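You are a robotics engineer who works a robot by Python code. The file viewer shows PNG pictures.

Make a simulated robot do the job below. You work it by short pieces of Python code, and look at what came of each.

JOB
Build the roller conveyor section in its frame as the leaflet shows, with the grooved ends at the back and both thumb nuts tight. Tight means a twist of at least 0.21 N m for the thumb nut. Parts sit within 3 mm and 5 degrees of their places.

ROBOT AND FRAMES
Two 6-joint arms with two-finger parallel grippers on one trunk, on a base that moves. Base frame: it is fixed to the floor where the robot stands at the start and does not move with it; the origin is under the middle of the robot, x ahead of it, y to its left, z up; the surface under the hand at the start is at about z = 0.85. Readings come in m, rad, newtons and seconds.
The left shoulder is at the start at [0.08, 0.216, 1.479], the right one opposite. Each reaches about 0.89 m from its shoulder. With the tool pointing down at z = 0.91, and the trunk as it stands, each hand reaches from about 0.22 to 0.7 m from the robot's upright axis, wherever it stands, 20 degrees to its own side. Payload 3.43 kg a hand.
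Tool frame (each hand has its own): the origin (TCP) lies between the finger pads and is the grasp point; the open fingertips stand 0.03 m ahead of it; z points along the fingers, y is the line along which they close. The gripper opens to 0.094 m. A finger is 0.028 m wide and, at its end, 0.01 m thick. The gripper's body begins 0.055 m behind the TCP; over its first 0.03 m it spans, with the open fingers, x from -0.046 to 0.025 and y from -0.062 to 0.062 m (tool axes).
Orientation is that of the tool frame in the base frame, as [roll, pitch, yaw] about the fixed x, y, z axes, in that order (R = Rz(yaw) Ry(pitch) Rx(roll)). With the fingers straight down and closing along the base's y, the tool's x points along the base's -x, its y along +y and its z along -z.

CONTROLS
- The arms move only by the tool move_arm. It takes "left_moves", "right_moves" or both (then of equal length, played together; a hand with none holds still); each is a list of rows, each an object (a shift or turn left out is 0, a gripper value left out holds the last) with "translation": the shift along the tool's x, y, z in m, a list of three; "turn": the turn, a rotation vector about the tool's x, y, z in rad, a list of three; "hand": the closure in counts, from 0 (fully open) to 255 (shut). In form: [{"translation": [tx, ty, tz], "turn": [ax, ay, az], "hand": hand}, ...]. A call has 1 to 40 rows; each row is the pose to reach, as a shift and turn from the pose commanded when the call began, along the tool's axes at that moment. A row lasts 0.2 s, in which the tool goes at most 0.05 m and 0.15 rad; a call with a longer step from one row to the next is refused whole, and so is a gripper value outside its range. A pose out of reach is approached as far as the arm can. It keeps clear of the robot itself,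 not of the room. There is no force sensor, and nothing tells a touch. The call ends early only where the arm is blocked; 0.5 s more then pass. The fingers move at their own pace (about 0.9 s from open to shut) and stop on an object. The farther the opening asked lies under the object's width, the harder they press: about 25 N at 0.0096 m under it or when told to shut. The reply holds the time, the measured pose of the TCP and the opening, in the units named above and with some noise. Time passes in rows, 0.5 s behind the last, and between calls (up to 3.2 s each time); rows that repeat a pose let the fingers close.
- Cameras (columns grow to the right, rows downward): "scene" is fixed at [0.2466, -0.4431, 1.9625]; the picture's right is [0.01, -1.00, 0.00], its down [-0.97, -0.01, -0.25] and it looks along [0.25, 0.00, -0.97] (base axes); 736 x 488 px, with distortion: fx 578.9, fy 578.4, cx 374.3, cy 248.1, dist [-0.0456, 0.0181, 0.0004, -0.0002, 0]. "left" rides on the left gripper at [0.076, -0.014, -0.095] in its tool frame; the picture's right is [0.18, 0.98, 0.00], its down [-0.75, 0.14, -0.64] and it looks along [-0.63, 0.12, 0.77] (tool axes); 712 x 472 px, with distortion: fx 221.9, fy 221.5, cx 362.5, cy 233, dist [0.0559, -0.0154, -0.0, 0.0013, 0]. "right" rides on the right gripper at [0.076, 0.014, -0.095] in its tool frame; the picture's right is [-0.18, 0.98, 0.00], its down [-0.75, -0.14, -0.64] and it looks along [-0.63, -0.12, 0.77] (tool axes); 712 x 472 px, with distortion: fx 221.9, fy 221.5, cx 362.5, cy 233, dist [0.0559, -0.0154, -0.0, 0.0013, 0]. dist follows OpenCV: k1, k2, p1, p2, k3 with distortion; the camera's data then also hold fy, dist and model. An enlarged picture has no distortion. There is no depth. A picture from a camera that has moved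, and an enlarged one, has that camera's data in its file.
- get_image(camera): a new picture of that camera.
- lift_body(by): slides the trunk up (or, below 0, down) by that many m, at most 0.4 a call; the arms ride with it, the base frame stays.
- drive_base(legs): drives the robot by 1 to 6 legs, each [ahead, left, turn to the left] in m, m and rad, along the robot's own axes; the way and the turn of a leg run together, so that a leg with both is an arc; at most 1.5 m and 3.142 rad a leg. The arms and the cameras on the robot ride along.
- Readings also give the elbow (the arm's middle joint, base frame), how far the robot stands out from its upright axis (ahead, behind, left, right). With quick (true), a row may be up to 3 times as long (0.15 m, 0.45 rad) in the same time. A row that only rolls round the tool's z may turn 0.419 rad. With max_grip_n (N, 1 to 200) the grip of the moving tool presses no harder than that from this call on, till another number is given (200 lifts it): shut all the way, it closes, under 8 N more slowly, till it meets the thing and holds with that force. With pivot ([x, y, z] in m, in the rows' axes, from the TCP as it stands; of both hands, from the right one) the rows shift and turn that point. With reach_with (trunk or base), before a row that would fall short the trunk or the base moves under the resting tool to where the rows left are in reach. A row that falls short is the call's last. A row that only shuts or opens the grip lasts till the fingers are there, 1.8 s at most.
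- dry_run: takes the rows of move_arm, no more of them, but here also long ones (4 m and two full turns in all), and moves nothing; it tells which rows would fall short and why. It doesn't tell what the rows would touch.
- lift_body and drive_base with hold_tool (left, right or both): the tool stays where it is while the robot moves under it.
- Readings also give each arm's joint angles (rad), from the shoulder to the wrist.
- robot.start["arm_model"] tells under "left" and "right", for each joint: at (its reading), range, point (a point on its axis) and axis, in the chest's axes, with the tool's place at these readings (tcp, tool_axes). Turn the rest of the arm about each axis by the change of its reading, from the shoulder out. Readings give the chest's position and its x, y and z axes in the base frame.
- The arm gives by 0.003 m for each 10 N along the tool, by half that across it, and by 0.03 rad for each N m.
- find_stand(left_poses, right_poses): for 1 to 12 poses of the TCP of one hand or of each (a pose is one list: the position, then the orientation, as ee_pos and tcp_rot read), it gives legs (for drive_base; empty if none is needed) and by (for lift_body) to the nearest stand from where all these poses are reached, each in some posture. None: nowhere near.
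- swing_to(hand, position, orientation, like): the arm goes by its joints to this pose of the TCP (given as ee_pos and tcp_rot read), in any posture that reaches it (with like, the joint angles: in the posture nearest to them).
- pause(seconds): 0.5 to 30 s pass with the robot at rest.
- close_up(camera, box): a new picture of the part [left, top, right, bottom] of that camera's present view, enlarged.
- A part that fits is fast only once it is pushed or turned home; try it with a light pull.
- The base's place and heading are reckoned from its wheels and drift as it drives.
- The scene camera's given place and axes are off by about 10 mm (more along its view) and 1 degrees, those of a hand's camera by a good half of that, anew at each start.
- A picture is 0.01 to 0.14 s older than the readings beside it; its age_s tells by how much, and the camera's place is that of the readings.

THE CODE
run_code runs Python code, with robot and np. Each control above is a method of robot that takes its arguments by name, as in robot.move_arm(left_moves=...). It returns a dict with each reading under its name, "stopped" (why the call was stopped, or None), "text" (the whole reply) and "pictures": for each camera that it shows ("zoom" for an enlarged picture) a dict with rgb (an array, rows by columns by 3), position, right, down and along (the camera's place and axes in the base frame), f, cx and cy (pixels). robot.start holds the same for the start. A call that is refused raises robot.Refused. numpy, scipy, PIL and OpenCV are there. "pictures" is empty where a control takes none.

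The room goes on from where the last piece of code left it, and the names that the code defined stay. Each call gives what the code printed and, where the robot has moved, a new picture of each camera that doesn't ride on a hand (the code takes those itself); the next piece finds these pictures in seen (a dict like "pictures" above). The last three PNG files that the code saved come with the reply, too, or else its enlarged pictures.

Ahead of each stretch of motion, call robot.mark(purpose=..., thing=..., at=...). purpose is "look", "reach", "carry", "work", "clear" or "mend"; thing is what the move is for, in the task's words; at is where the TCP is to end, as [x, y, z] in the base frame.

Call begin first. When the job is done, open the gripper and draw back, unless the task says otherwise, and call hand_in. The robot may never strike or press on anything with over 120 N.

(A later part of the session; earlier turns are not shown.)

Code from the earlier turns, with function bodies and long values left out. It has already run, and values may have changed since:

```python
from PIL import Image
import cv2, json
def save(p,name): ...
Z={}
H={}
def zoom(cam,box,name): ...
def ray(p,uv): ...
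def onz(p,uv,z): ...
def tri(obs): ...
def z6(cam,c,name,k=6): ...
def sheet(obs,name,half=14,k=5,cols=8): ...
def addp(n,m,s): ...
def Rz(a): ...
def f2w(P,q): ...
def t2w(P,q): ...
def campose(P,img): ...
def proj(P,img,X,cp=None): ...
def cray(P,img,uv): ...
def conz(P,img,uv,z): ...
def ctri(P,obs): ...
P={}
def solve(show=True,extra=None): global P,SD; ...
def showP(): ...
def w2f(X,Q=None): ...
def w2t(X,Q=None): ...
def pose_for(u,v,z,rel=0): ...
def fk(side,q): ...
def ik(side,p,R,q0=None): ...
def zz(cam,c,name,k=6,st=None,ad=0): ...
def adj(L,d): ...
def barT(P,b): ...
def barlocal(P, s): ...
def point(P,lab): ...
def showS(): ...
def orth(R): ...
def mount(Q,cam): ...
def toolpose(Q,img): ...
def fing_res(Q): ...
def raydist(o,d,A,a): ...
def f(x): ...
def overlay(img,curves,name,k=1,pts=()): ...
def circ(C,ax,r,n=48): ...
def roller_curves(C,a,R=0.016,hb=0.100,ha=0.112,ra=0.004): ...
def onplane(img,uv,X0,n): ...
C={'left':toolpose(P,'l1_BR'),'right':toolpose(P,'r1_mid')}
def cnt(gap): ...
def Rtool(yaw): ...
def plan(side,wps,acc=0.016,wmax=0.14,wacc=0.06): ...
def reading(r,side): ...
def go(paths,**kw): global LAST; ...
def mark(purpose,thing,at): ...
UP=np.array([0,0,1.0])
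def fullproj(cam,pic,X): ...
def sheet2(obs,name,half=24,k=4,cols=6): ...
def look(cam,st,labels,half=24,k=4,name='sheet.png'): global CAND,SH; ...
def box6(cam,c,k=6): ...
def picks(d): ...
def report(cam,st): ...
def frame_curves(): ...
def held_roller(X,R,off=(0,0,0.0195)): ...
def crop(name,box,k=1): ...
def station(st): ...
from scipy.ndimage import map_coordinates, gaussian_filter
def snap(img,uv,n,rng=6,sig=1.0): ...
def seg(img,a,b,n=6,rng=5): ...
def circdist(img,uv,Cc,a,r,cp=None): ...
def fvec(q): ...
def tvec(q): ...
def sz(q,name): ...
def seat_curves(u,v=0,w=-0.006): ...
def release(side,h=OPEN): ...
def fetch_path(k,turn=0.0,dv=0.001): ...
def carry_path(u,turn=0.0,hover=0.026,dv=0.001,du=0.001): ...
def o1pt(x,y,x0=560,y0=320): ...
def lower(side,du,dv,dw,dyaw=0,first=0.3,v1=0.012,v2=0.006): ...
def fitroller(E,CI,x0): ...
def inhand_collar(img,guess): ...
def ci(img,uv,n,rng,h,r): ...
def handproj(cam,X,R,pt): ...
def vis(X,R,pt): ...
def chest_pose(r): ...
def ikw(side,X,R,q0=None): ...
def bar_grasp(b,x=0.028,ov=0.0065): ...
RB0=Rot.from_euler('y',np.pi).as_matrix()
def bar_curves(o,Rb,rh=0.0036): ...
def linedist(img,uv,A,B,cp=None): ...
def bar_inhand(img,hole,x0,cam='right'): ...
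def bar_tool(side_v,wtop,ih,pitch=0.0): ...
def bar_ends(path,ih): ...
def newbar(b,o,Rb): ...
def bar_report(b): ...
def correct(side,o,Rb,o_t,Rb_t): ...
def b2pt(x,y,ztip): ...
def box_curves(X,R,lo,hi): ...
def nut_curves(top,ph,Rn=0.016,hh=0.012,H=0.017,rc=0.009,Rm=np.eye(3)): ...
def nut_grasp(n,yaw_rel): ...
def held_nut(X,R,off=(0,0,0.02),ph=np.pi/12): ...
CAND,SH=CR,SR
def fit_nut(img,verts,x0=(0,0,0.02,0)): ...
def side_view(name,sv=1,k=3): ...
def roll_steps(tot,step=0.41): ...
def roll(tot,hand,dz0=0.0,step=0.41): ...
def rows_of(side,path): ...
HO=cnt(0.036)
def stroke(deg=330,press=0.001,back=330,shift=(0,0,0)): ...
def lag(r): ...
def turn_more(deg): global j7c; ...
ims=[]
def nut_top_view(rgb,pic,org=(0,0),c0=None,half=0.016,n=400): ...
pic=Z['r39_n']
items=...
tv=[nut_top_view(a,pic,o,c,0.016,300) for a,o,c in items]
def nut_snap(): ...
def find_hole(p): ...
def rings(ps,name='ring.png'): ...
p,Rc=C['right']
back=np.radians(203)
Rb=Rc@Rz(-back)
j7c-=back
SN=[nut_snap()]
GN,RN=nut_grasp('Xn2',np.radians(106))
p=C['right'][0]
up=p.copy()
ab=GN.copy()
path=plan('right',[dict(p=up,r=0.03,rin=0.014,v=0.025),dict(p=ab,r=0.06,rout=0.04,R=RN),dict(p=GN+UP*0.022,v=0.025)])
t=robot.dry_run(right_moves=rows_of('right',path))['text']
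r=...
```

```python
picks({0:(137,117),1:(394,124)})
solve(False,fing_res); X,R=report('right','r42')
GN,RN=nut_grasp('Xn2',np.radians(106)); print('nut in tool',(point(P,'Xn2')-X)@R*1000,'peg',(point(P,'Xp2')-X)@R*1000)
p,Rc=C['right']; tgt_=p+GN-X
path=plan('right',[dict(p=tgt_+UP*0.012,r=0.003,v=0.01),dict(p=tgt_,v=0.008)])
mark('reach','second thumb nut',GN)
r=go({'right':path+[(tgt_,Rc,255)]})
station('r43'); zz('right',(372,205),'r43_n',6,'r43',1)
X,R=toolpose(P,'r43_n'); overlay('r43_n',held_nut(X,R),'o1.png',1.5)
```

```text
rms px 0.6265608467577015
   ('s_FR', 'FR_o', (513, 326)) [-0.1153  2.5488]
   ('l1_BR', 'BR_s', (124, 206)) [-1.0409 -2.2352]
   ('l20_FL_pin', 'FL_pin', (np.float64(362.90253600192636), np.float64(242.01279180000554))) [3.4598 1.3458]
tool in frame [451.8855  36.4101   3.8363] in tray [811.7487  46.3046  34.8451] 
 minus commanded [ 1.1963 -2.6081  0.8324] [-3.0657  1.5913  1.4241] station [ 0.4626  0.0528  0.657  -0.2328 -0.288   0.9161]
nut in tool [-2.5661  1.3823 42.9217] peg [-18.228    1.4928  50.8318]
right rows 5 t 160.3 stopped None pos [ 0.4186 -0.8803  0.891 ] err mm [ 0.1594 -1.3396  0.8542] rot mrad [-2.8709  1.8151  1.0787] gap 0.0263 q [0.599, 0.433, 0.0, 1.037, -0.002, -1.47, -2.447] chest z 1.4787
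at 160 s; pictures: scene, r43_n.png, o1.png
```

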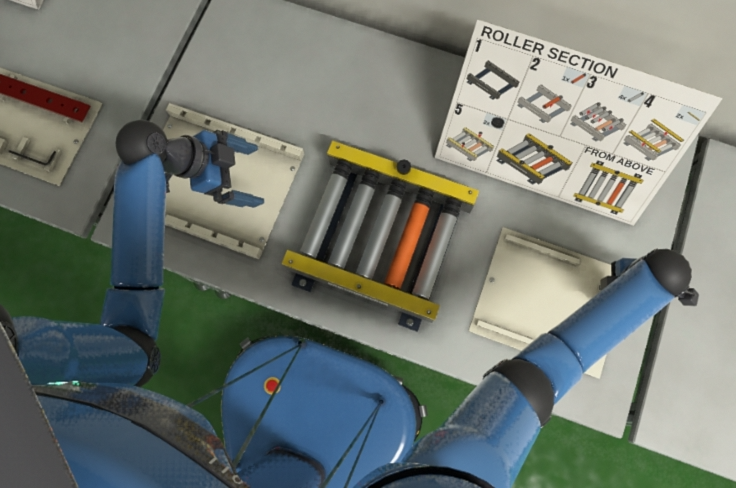

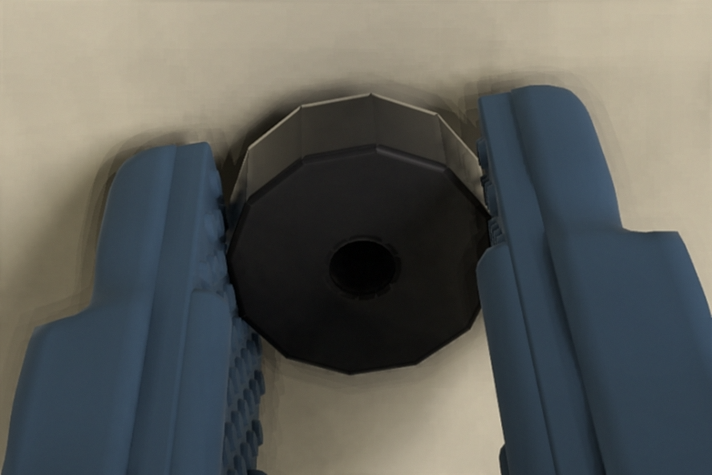

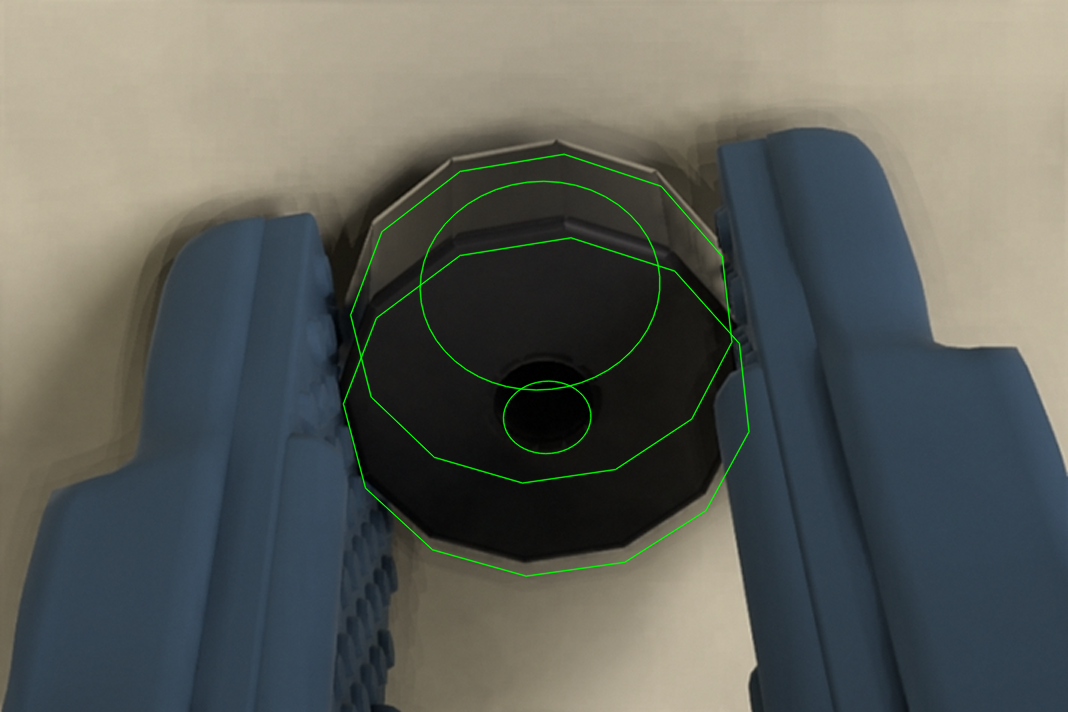

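```python
ihn=fit_nut('r43_n',np.array([(376,146),(302,158),(247,202),(241,317),(286,357),(350,374),(416,365),(470,328),(445,168)],float),(0,0,0.02,0))
ihn2=ihn[:3]+np.array([-0.0006,0,0.0009])
p,Rc=C['right']; Rend=Rz(1.60)@Rc
Hn=f2w(P,(0,-P['pv'],0.0605))-Rend@np.r_[ihn2[:2],0]+np.array([0.0005,0.001,0])
up=p.copy(); up[2]=P['fz']+0.074; ab=Hn.copy(); ab[2]=P['fz']+0.074
path=plan('right',[dict(p=up,r=0.06,rin=0.06,rout=0.06,v=0.035),dict(p=ab,r=0.04,rout=0.012,turn=1.60),dict(p=Hn,v=0.012)])
print(np.array([w2f(p[0]) for p in path]))
t=robot.dry_run(right_moves=rows_of('right',path))['text']; print(t)
if t.startswith('every row'):
    mark('carry','second thumb nut',Hn-UP*0.01)
    r=go({'right':path})
    look('right','r44',['FL_pin','FR_pin','FR_ib','FL_ib','tFR_o','tFR_i','Xt2','Xp1','Xp2'],half=64,k=2,name='sheet_r.png'); CR,SR=CAND,SH
    save(H['r44'],'right44.png')
    look('left','l44',['FL_pin','FR_pin','BL_pin','BL_ib','FL_ib','tBR_i','tBR_o','F_stud'],half=64,k=2)
```

```text
nut in hand [ 2.0808  0.0456 18.8916 14.0687] 2.2167284365349276
[[ 0.4479  0.0323 -0.0119]
 [ 0.4479  0.0323  0.0121]
 [ 0.4422  0.0304  0.0459]
 [ 0.4198  0.0226  0.0688]
 [ 0.4029  0.0167  0.0733]
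 [ 0.3681  0.0047  0.074 ]
 [ 0.3289 -0.0088  0.074 ]
 [ 0.2896 -0.0224  0.074 ]
 [ 0.2504 -0.036   0.074 ]
 [ 0.2111 -0.0496  0.074 ]
 [ 0.1719 -0.0631  0.074 ]
 [ 0.1327 -0.0767  0.074 ]
 [ 0.0934 -0.0903  0.074 ]
 [ 0.0556 -0.1034  0.074 ]
 [ 0.0298 -0.1123  0.0739]
 [ 0.0221 -0.1149  0.0734]
 [ 0.012  -0.1184  0.0719]
 [ 0.0017 -0.122   0.0672]
 [-0.0007 -0.1228  0.0605]]
every row is in reach
right rows 19 t 164.6 stopped None pos [ 0.4275 -0.4057  0.9705] err mm [-2.1172 -1.3098 -0.0697] rot mrad [-5.3962  4.2612 -0.9078] gap 0.0263 q [-0.583, -0.122, 0.0, 2.004, -0.003, -1.885, -2.866] chest z 1.4787
camera-reading tool minus commanded [-2.5693 -1.0729 -1.133 ] [-4.6209  4.199  -0.1861]
camera-reading tool minus commanded [-0.3561  0.4205 -2.6449] [ 2.111  -1.8266 -3.3255]
at 165 s; pictures: scene, sheet_r.png, right44.png, sheet.png
```

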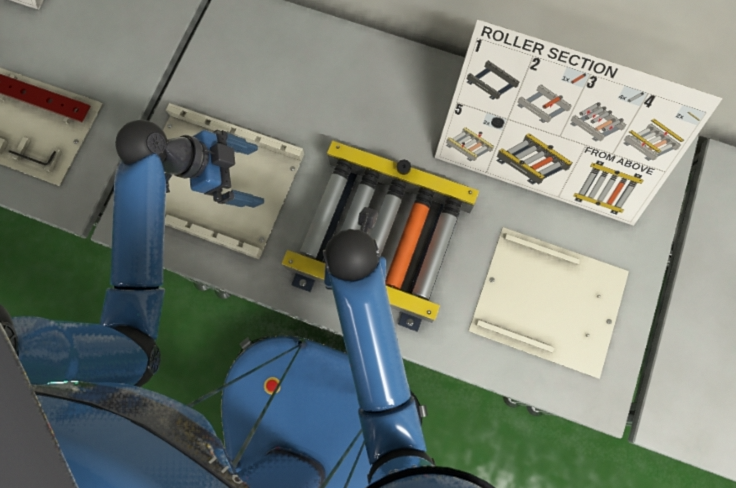

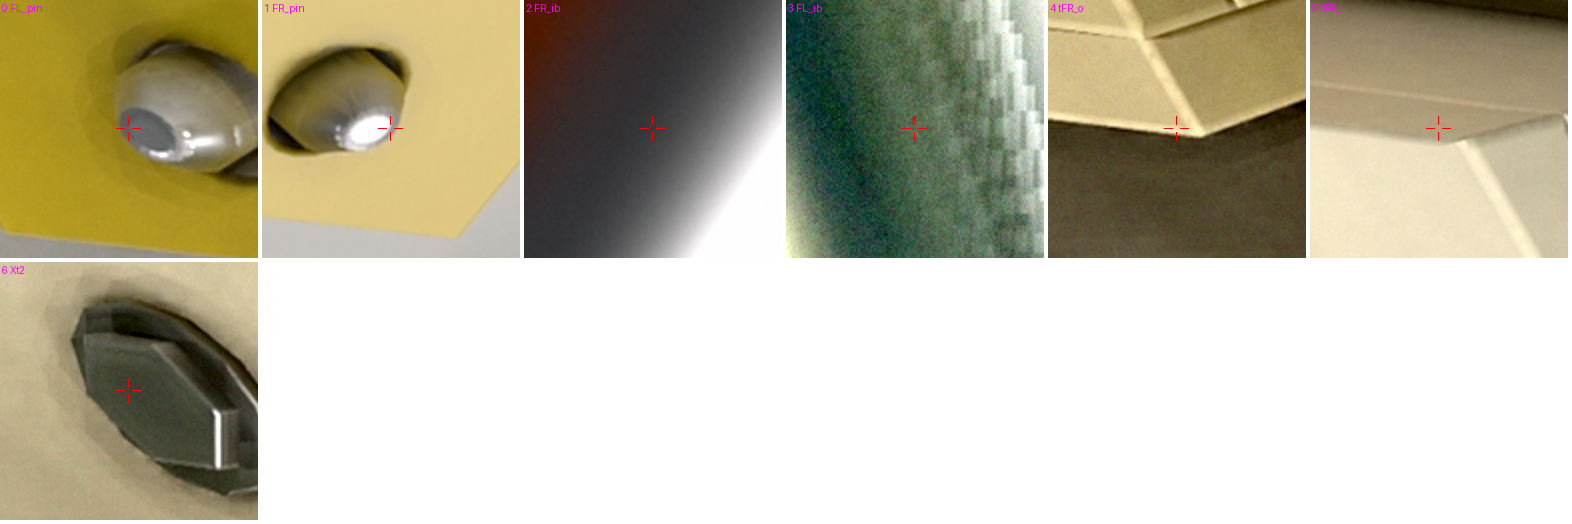

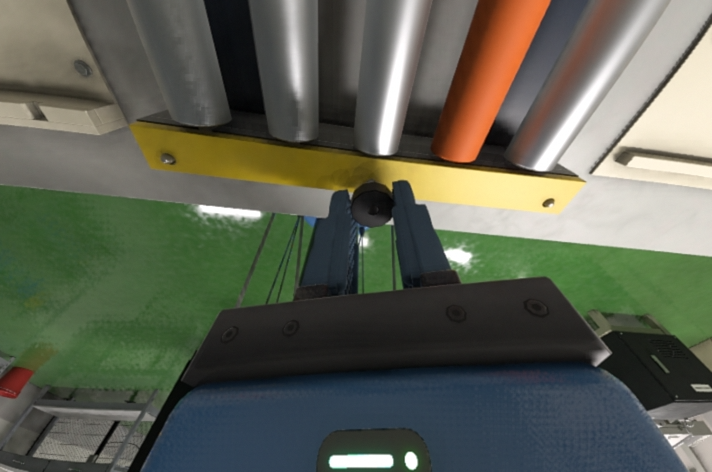

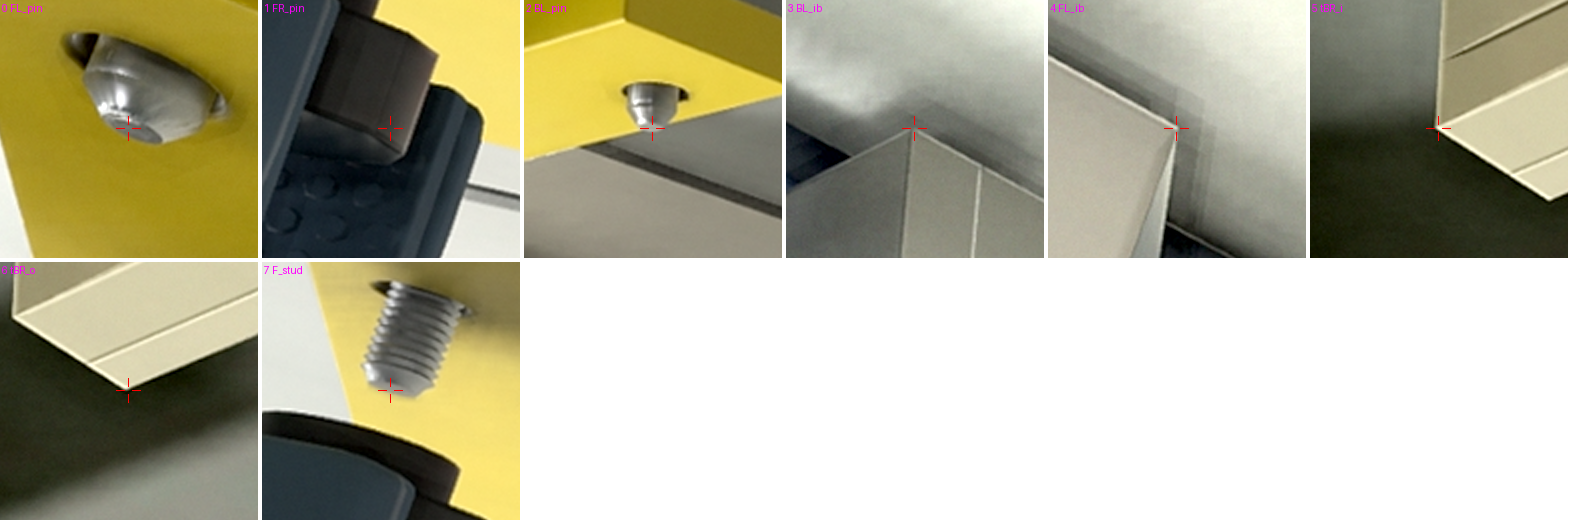

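```python
picks({0:(132,128),2:(650,127),3:(913,129),4:(1178,128),5:(1435,129),6:(127,391),7:(393,389)})
CAND,SH=CR,SR
picks({0:(146,133),1:(368,132),4:(1201,138),5:(1462,143),6:(152,402)})
solve(False,fing_res); X,R=report('right','r44')
N=X+R@ihn2; Nb=N+R[:,2]*0.017; print('nut top',w2f(N)*1000,'bottom',w2f(Nb)*1000,'stud',w2f(point(P,'F_stud'))*1000)
cF=tuple(fullproj('left',H['l44'],f2w(P,(0,-P['pv'],0.022))))
zz('left',cF,'l44_F',6,'l44',1); zz('right',(372,205),'r44_n',6,'r44',1)
def nutc(X,R,off,ph): return nut_curves(X+R@np.array(off),ph,0.0139,0.0118,0.017,0.008,R@RB0)
cs=nutc(X,R,ihn2,np.pi/12+ihn[3])+[circ(f2w(P,(0,-P['pv'],w)),UP,0.003) for w in(0.0077,0.017)]
overlay('l44_F',cs,'o1.png',3); crop('o1.png',(668,412,1468,1012),1); overlay('r44_n',cs,'o2.png',1.5)
```

```text
rms px 0.6244378692673503
   ('s_FR', 'FR_o', (513, 326)) [-0.173   2.5353]
   ('l1_BR', 'BR_s', (124, 206)) [-1.0497 -2.2023]
   ('l20_FL_pin', 'FL_pin', (np.float64(362.90253600192636), np.float64(242.01279180000554))) [3.6123 1.381 ]
tool in frame [   1.4282 -124.0586   60.3055] in tray [ 361.3085 -114.0147   91.3131] 
 minus commanded [-1.9408 -1.5408 -0.138 ] [-4.1058  3.8748 -0.048 ] station [ 0.6279 -0.4669  0.9996  0.5153 -0.324   0.1378]
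nut top [   1.1237 -122.6777   40.5089] bottom [   1.2121 -122.7151   23.5092] stud [   0.     -121.5184   18.0108]
at 165 s; pictures: r44_n.png, o1.png, o2.png
```

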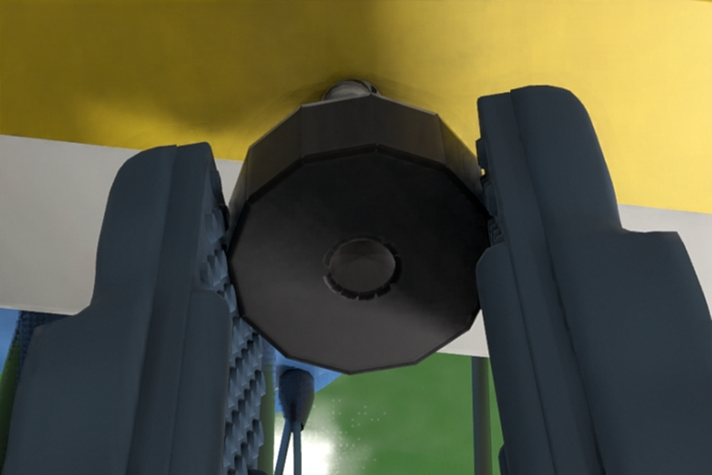

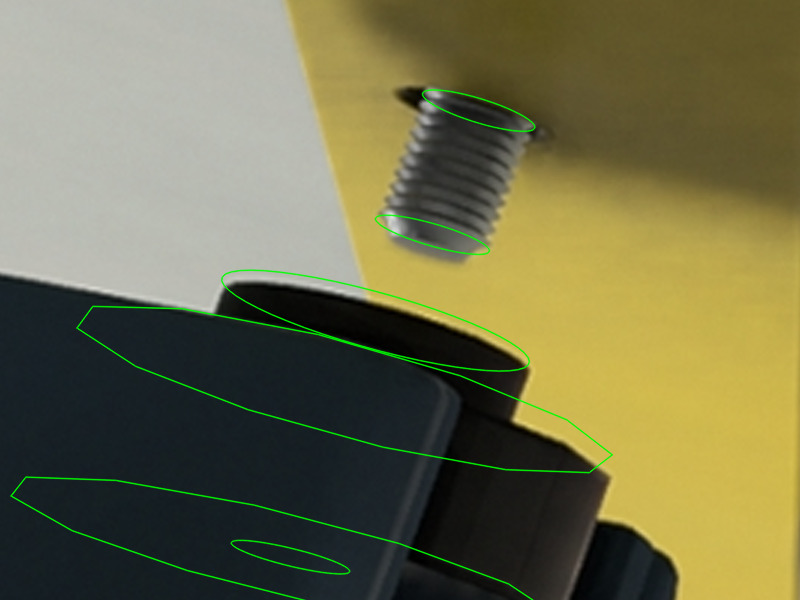

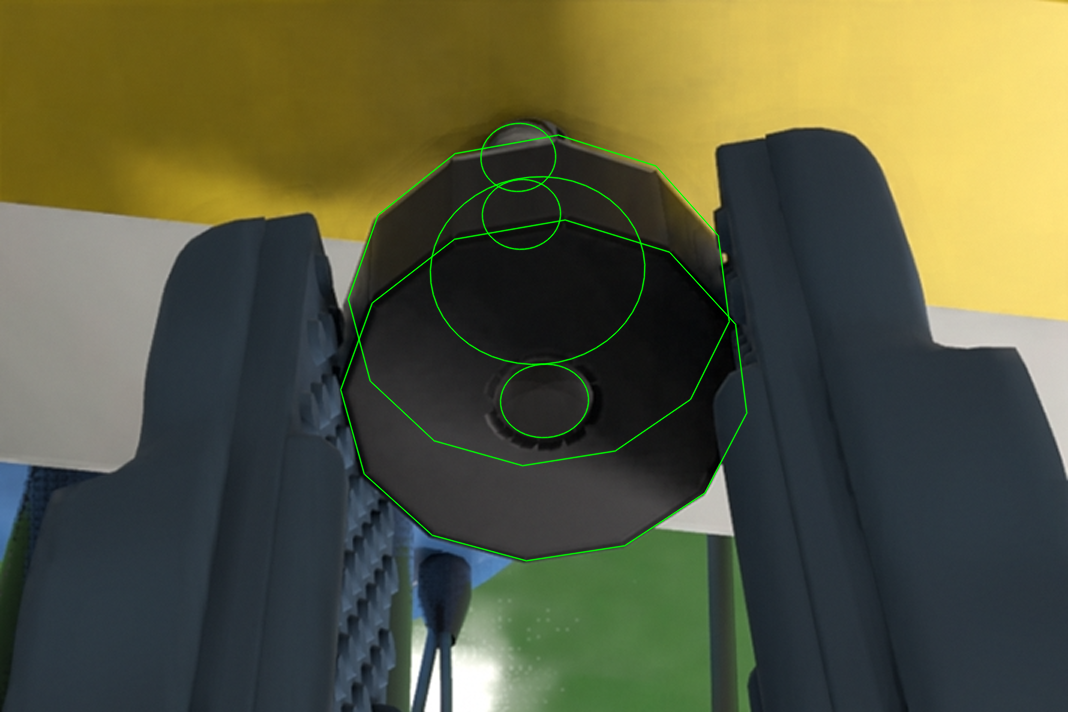

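```python
p,Rc=C['right']
path=plan('right',[dict(p=p+fvec((-0.0012,0.001,-0.004)),v=0.003,r=0.0005),dict(p=p+fvec((-0.0012,0.001,-0.0133)),v=0.003)])
mark('carry','second thumb nut',path[-1][0])
r=go({'right':path})
look('right','r45',['FL_pin','FR_pin','tFR_o','tFR_i','Xt2'],half=64,k=2,name='sheet_r.png')
def front_view(name):
    zz('left',cF,name,6,'l44',1)
    cs=[circ(f2w(P,(0,-P['pv'],w)),UP,r_) for w,r_ in((0.0077,0.003),(0.0077,0.008),(0.012,0.008))]
    overlay(name,cs,name+'.png',3); crop(name+'.png',(768,362,1368,812),2)
front_view('l45_F'); zz('right',(372,205),'r45_n',6,'r45',1)
```

```text
right rows 5 t 165.8 stopped None pos [ 0.4299 -0.4047  0.9642] err mm [-1.0732 -1.0853  6.9303] rot mrad [-4.6346 -0.7829  0.0787] gap 0.0263 q [-0.585, -0.117, 0.0, 1.974, -0.003, -1.859, -2.866] chest z 1.4787
camera-reading tool minus commanded [-0.4475 -1.3144  5.7147] [-4.1522 -1.9089 -0.0599]
at 166 s; pictures: scene, sheet_r.png, l45_F.png, r45_n.png
```

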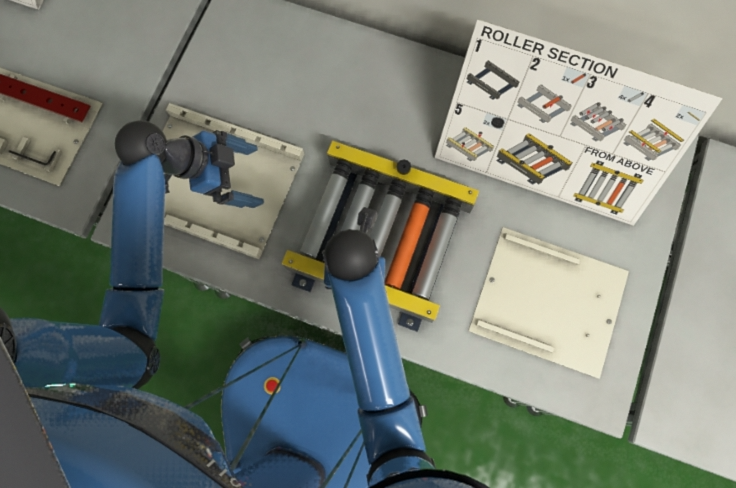

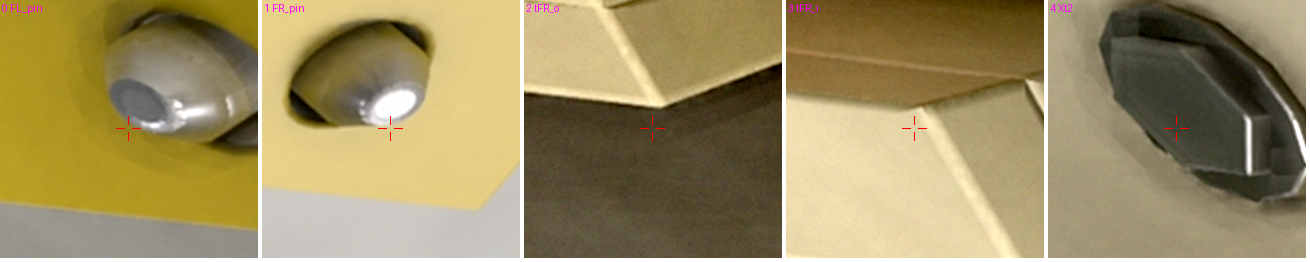

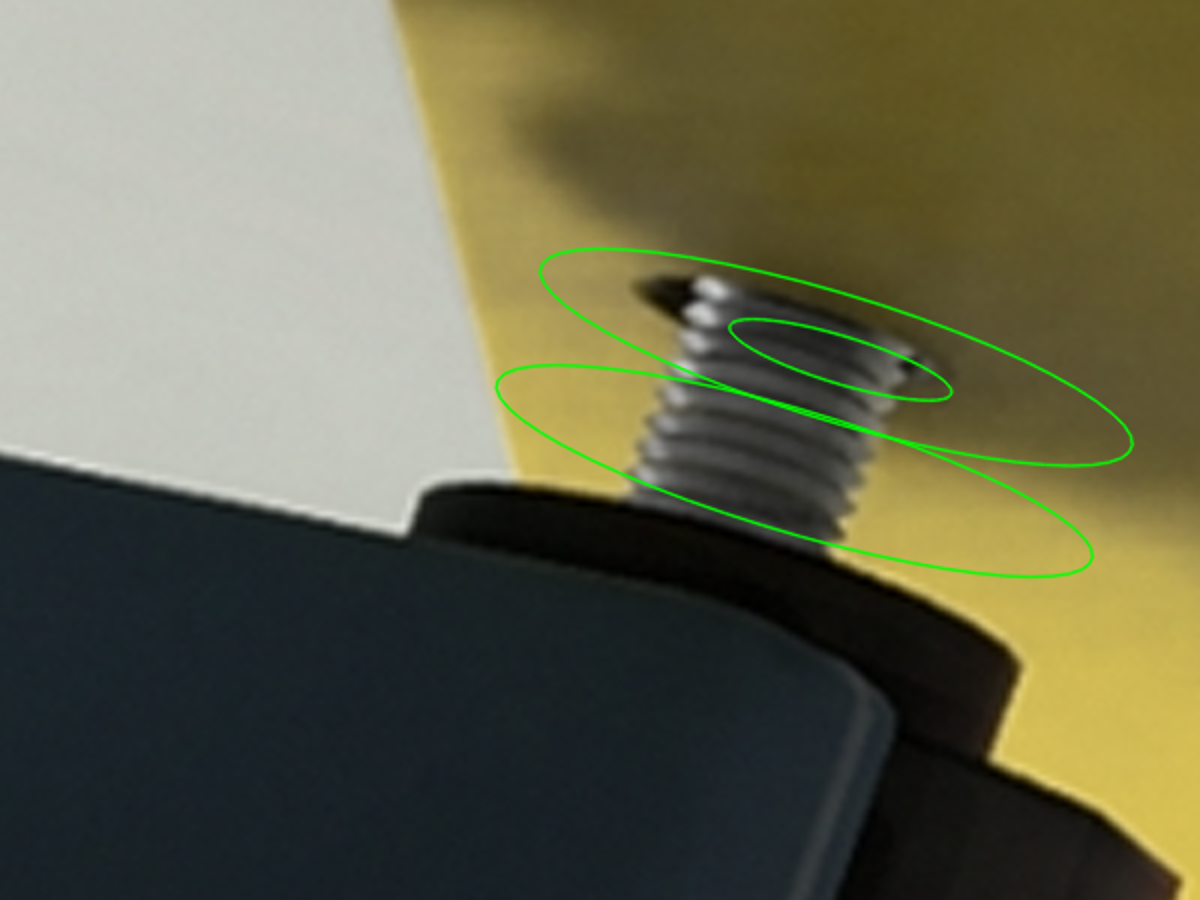

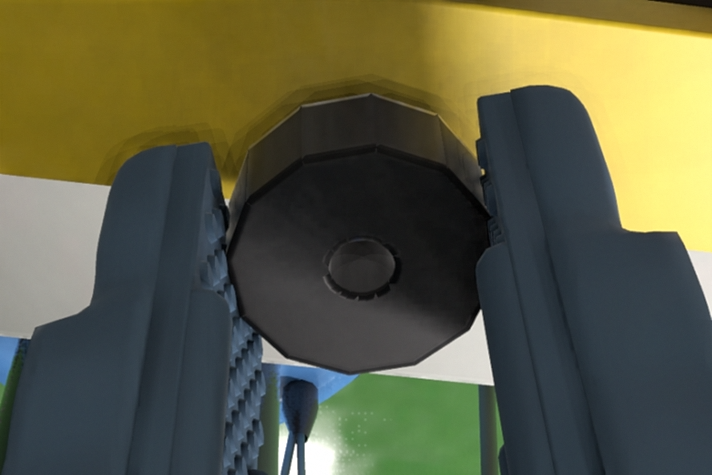

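```python
picks({0:(138,102),1:(393,106),2:(664,108),3:(921,109),4:(1181,106)})
solve(False,fing_res); X,R=report('right','r45')
N=X+R@ihn2; Nb=N+R[:,2]*0.017; print('nut top',w2f(N)*1000,'bottom',w2f(Nb)*1000)
look('left','l45',['FL_pin','BL_pin','BL_ib','FL_ib','tBR_i','tBR_o'],half=48,k=2)
```

```text
rms px 0.6271399834512104
   ('s_FR', 'FR_o', (513, 326)) [-0.1796  2.528 ]
   ('l1_BR', 'BR_s', (124, 206)) [-1.0477 -2.1888]
   ('l20_FL_pin', 'FL_pin', (np.float64(362.90253600192636), np.float64(242.01279180000554))) [3.629  1.3686]
tool in frame [  -0.7451 -122.653    53.909 ] in tray [ 359.1301 -112.5714   84.9146] 
 minus commanded [-1.1756 -0.8028  6.7073] [-4.0719 -1.1341  0.0278] station [-0.7289  0.5122  0.9887  0.0803  0.775   0.0862]
nut top [  -1.0849 -121.1795   34.1197] bottom [  -1.0268 -121.1373   17.1198]
camera-reading tool minus commanded [-2.0277  1.8876 -2.6056] [ 2.1709 -3.2266 -4.3849]
at 166 s; pictures: sheet.png
```

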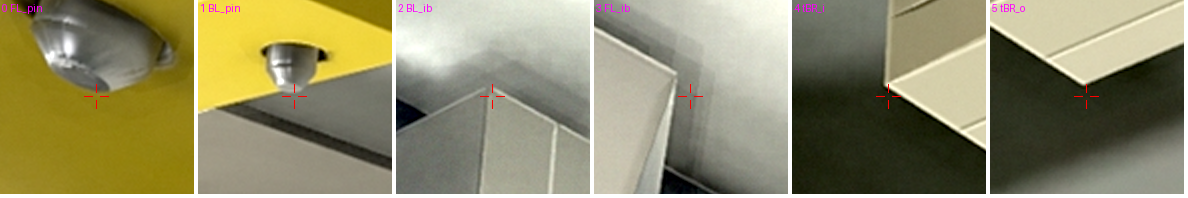

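```python
p,Rc=C['right']
path=[(p+fvec((0,0,0.004)),Rc,255),(p+fvec((0.0002,-0.0001,0.0063)),Rc,255),(p+fvec((0.0006,-0.0002,0.0063)),Rc,255)]
mark('mend','second thumb nut',path[-1][0])
r=go({'right':path})
look('right','r46',['FL_pin','FR_pin','tFR_o','tFR_i','Xt2'],half=64,k=2,name='sheet_r.png')
front_view('l46_F')
```

```text
right rows 3 t 166.7 stopped None pos [ 0.4287 -0.4063  0.9634] err mm [-1.8763 -2.1929 -0.1697] rot mrad [-4.4481  3.2104  1.0879] gap 0.0258 q [-0.585, -0.12, 0.0, 1.979, -0.003, -1.864, -2.866] chest z 1.4785
camera-reading tool minus commanded [-0.8252 -1.1371  0.1062] [-3.6461  3.1746 -0.5375]
at 167 s; pictures: scene, sheet_r.png, l46_F.png
```

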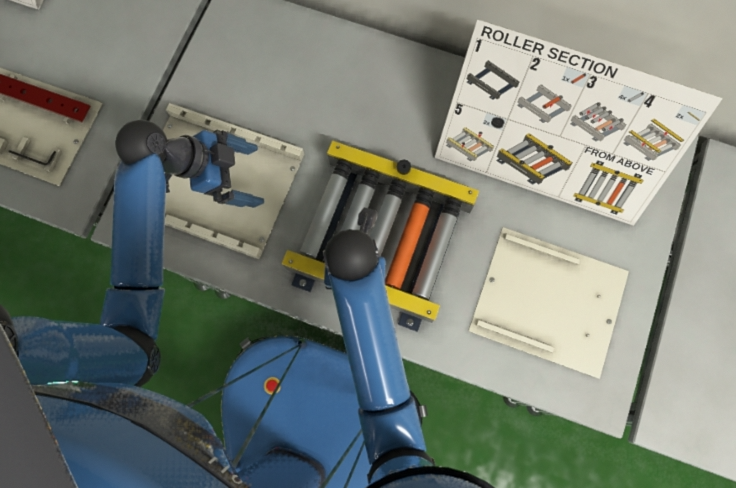

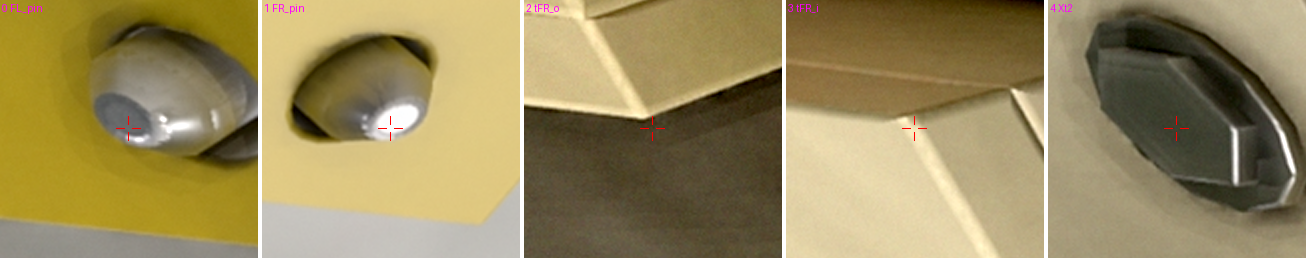

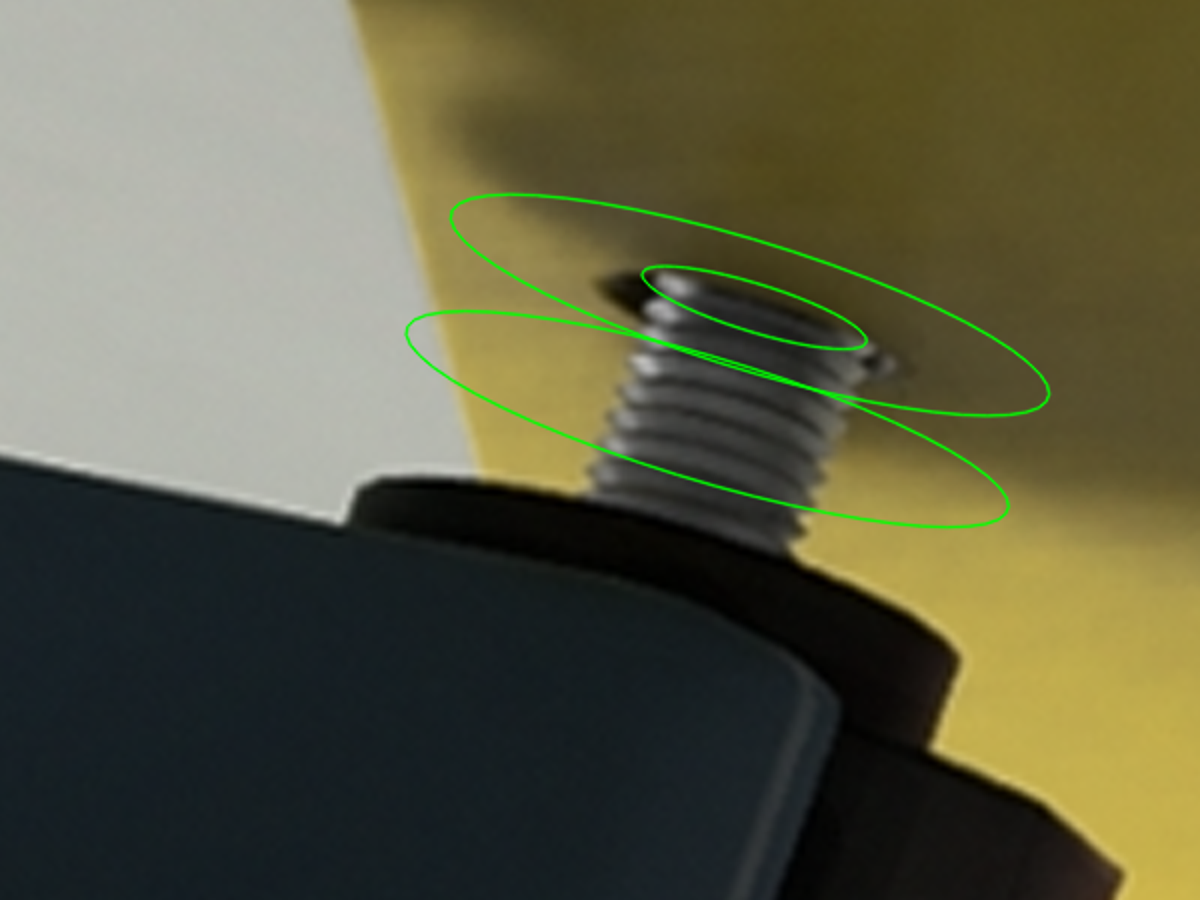

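```python
picks({0:(122,116),1:(396,122),2:(644,120),3:(902,119),4:(1167,118)})
solve(False,fing_res); X,R=report('right','r46')
zz('right',(372,205),'r46_n',6,'r46',1)
N=X+R@ihn2; Nb=N+R[:,2]*0.017; print('nut top',w2f(N)*1000,'bottom',w2f(Nb)*1000)
overlay('r46_n',nutc(X,R,ihn2,np.pi/12+ihn[3]),'o2.png',1.5)
```

```text
rms px 0.6267776906085029
   ('s_FR', 'FR_o', (513, 326)) [-0.1939  2.5183]
   ('l1_BR', 'BR_s', (124, 206)) [-1.057  -2.1734]
   ('l20_FL_pin', 'FL_pin', (np.float64(362.90253600192636), np.float64(242.01279180000554))) [3.6763 1.3608]
tool in frame [   0.0498 -122.962    53.567 ] in tray [ 359.948  -112.8465   84.5623] 
 minus commanded [-1.3173 -0.9594  0.0434] [-4.1275  3.0666 -0.2146] station [-0.4938  0.1792 -0.0648 -0.481  -0.1073  0.3238]
nut top [  -0.2597 -121.566    33.7716] bottom [  -0.1758 -121.5903   16.7718]
at 167 s; pictures: r46_n.png, o2.png
```

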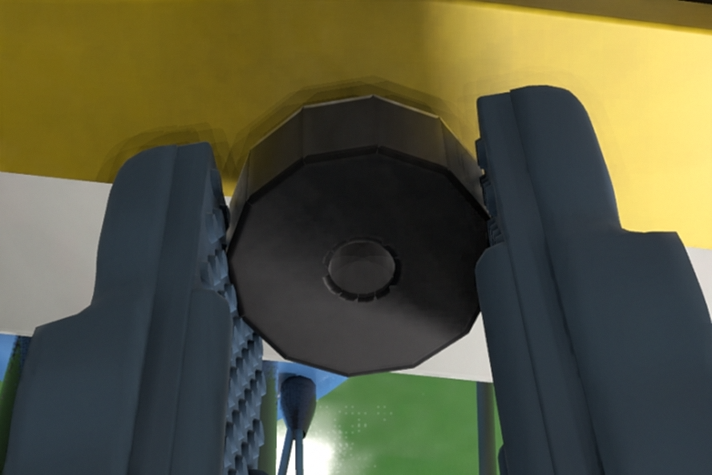

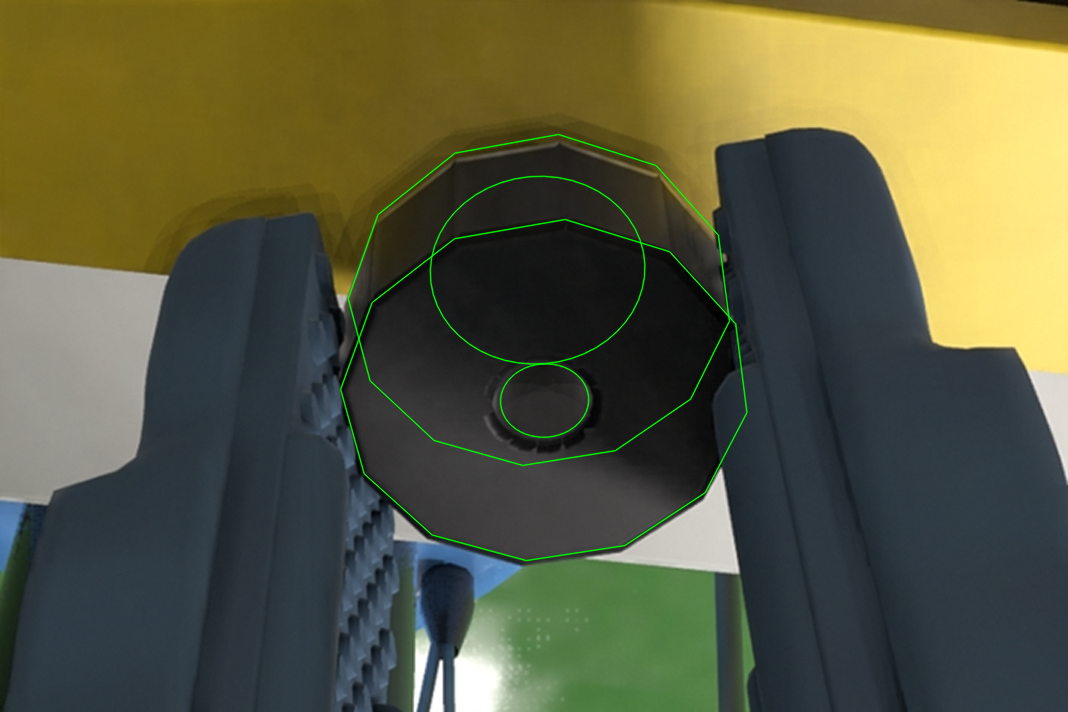

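```python
p,Rc=C['right']
path=[(p+fvec((0.0002,0.0001,-0.0008)),Rc,255),(p+fvec((0.0002,0.0001,-0.0025)),Rc,255)]
mark('carry','second thumb nut',p-UP*0.006)
r=go({'right':path})
look('right','r47',['FL_pin','FR_pin','tFR_o','tFR_i','Xt2'],half=64,k=2,name='sheet_r.png')
def front_view(name):
    zz('left',cF,name,6,'l44',1); a=Image.fromarray(np.asarray(Z[name]['rgb']).astype(np.uint8)).crop((256,100,456,270))
    a=np.asarray(a.resize((1000,850),Image.BICUBIC))/255.; Image.fromarray((a**0.7*255).astype(np.uint8)).save(name+'.png')
front_view('l47_F')
```

```text
right rows 2 t 167.4 stopped None pos [ 0.4291 -0.4064  0.9615] err mm [-1.5002 -2.0705  0.4303] rot mrad [-4.4481  3.2104  1.0879] gap 0.0258 q [-0.585, -0.12, 0.0, 1.97, -0.003, -1.854, -2.866] chest z 1.4786
camera-reading tool minus commanded [-1.1686 -2.6495  0.5752] [-4.2427  5.5447 -0.8221]
at 167 s; pictures: scene, sheet_r.png, l47_F.png
```

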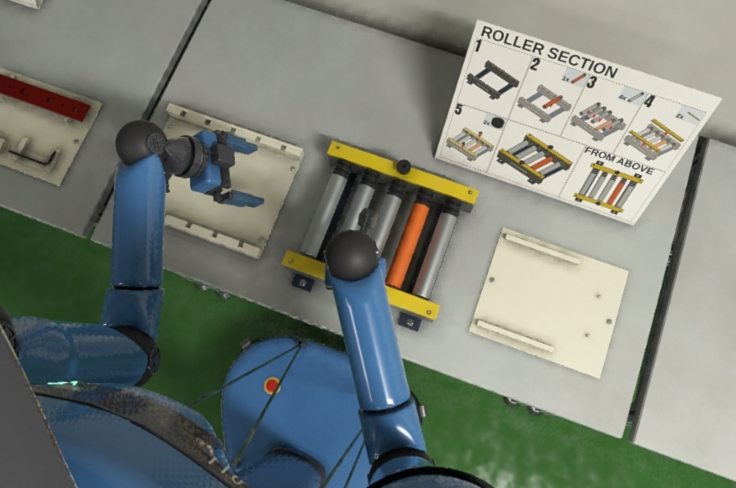

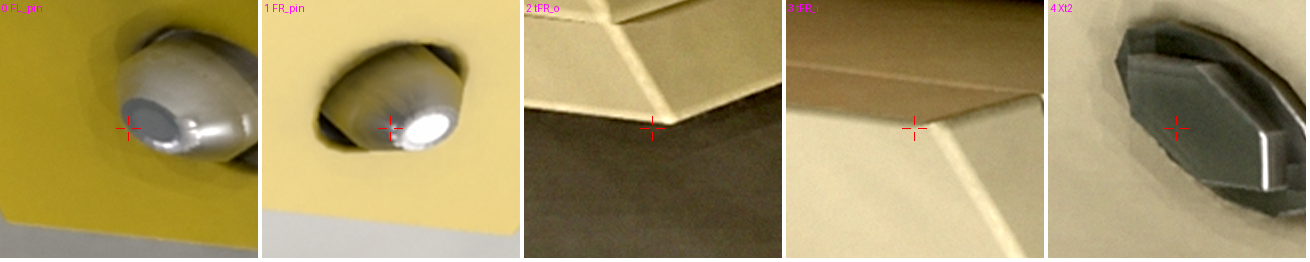

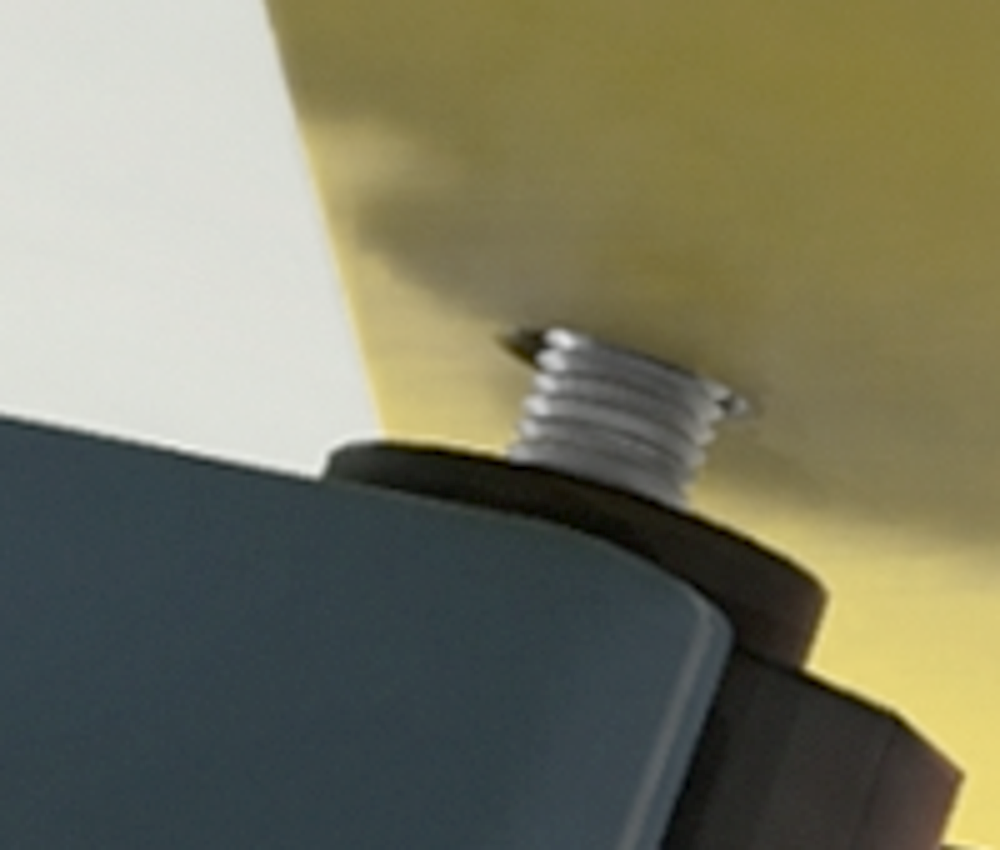

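```python
picks({0:(149,123),1:(426,130),2:(673,125),3:(936,123),4:(1196,122)})
solve(False,fing_res); X,R=report('right','r47'); print('bottom',w2f(X+R@ihn2+R[:,2]*0.017)*1000)
p,Rc=C['right']; e=np.array([0.0014,0,0.0]); p2=p-UP*0.0043; tr=[float(x) for x in Rc.T@(p2-p)]
rows=[dict(translation=[x/2 for x in tr],turn=[0,0,0],hand=255),dict(translation=tr,turn=[0,0,0],hand=255)]+[dict(translation=tr,turn=[0,0,float(a)],hand=255) for a in roll_steps(np.radians(330))]
mark('work','second thumb nut',p2)
try:
    r=robot.move_arm(right_moves=rows,pivot=[float(x) for x in e]); LAST=r
    Rn=Rc@Rz(np.radians(330)); C['right']=(p2+Rc@e-Rn@e,Rn)
    X,R=reading(r,'right'); print(r['stopped'],(X-C['right'][0])*1000,lag(r),r['right_finger_gap'],r['right_joint angles'])
    front_view('l48_F'); SN=[Z['r46_n'],nut_snap()]; rings(SN)
except robot.Refused as ex: print('refused',ex)
```

```text
rms px 0.6242682337400907
   ('s_FR', 'FR_o', (513, 326)) [-0.203   2.5218]
   ('l1_BR', 'BR_s', (124, 206)) [-1.0563 -2.1701]
   ('l20_FL_pin', 'FL_pin', (np.float64(362.90253600192636), np.float64(242.01279180000554))) [3.7032 1.3673]
tool in frame [   0.4851 -122.6542   51.225 ] in tray [ 360.3592 -112.5364   82.2237] 
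 minus commanded [-1.2072 -1.3175  0.1706] [-2.6228  4.8824 -0.9883] station [-0.0373  1.332  -0.3922  1.6192 -0.6633 -0.1693]
bottom [   0.2321 -121.3642   14.427 ]
None [-1.7546 -1.0625  0.3303] 1.4819705408165973 0.0256 [-0.579, -0.126, 0.0, 1.965, 0.0, -1.84, 2.889]
[(np.float64(361.0), np.float64(266.0)), (np.float64(360.0), np.float64(279.0))]
at 171 s; pictures: scene, l48_F.png, ring.png
```

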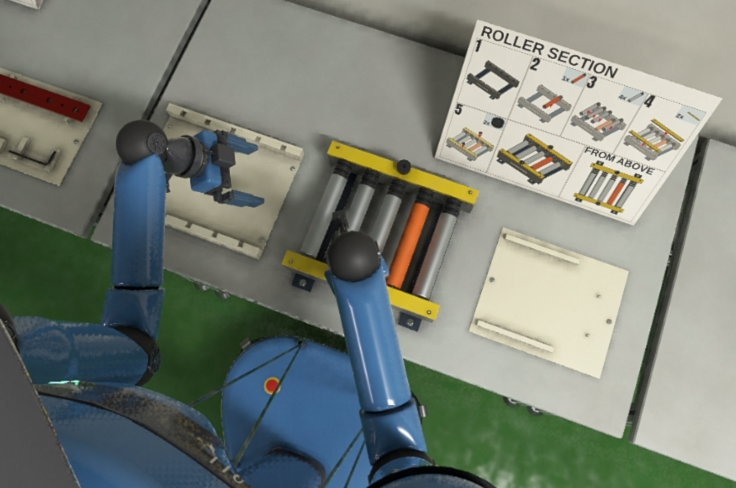

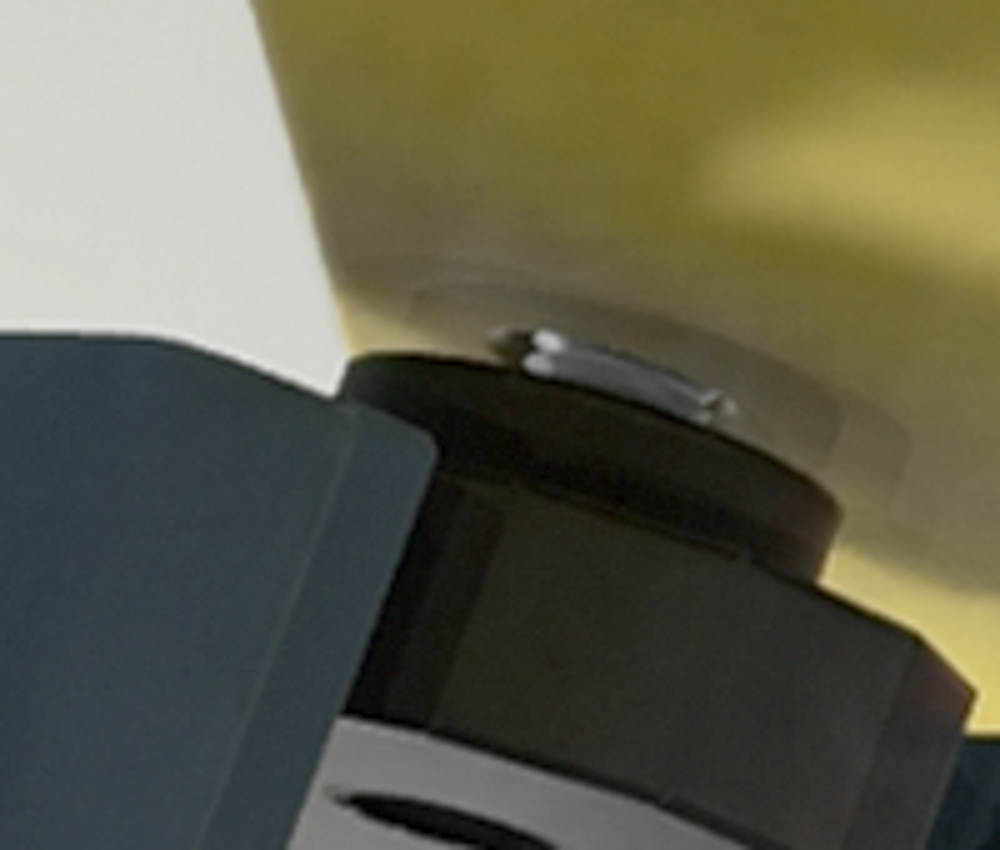

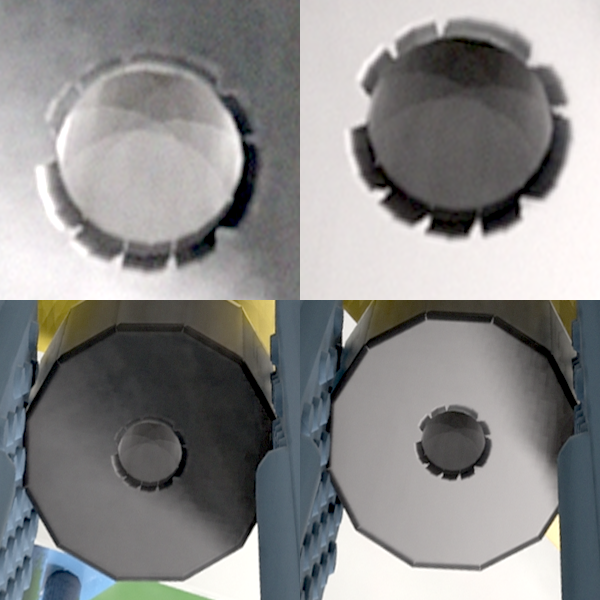

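```python
d=C['right'][1]@e; sh=w2f(f2w(P,(0,0,0))+d); sh[2]=0
path=stroke(press=0.0008,shift=tuple(sh)); mark('work','second thumb nut',path[-1][0])
r=go({'right':path})
front_view('l49_F'); SN.append(nut_snap()); rings(SN)
```

```text
right rows 36 t 180.5 stopped None pos [ 0.4308 -0.4055  0.9559] err mm [-1.1987 -1.1046 -0.0697] rot mrad [ 0.0694  1.1604 -2.518 ] gap 0.0263 q [-0.579, -0.12, 0.0, 1.955, 0.0, -1.836, 2.89] chest z 1.4782
[(np.float64(361.0), np.float64(266.0)), (np.float64(360.0), np.float64(279.0)), (np.float64(373.0), np.float64(286.0))]
at 180 s; pictures: scene, l49_F.png, ring.png
```

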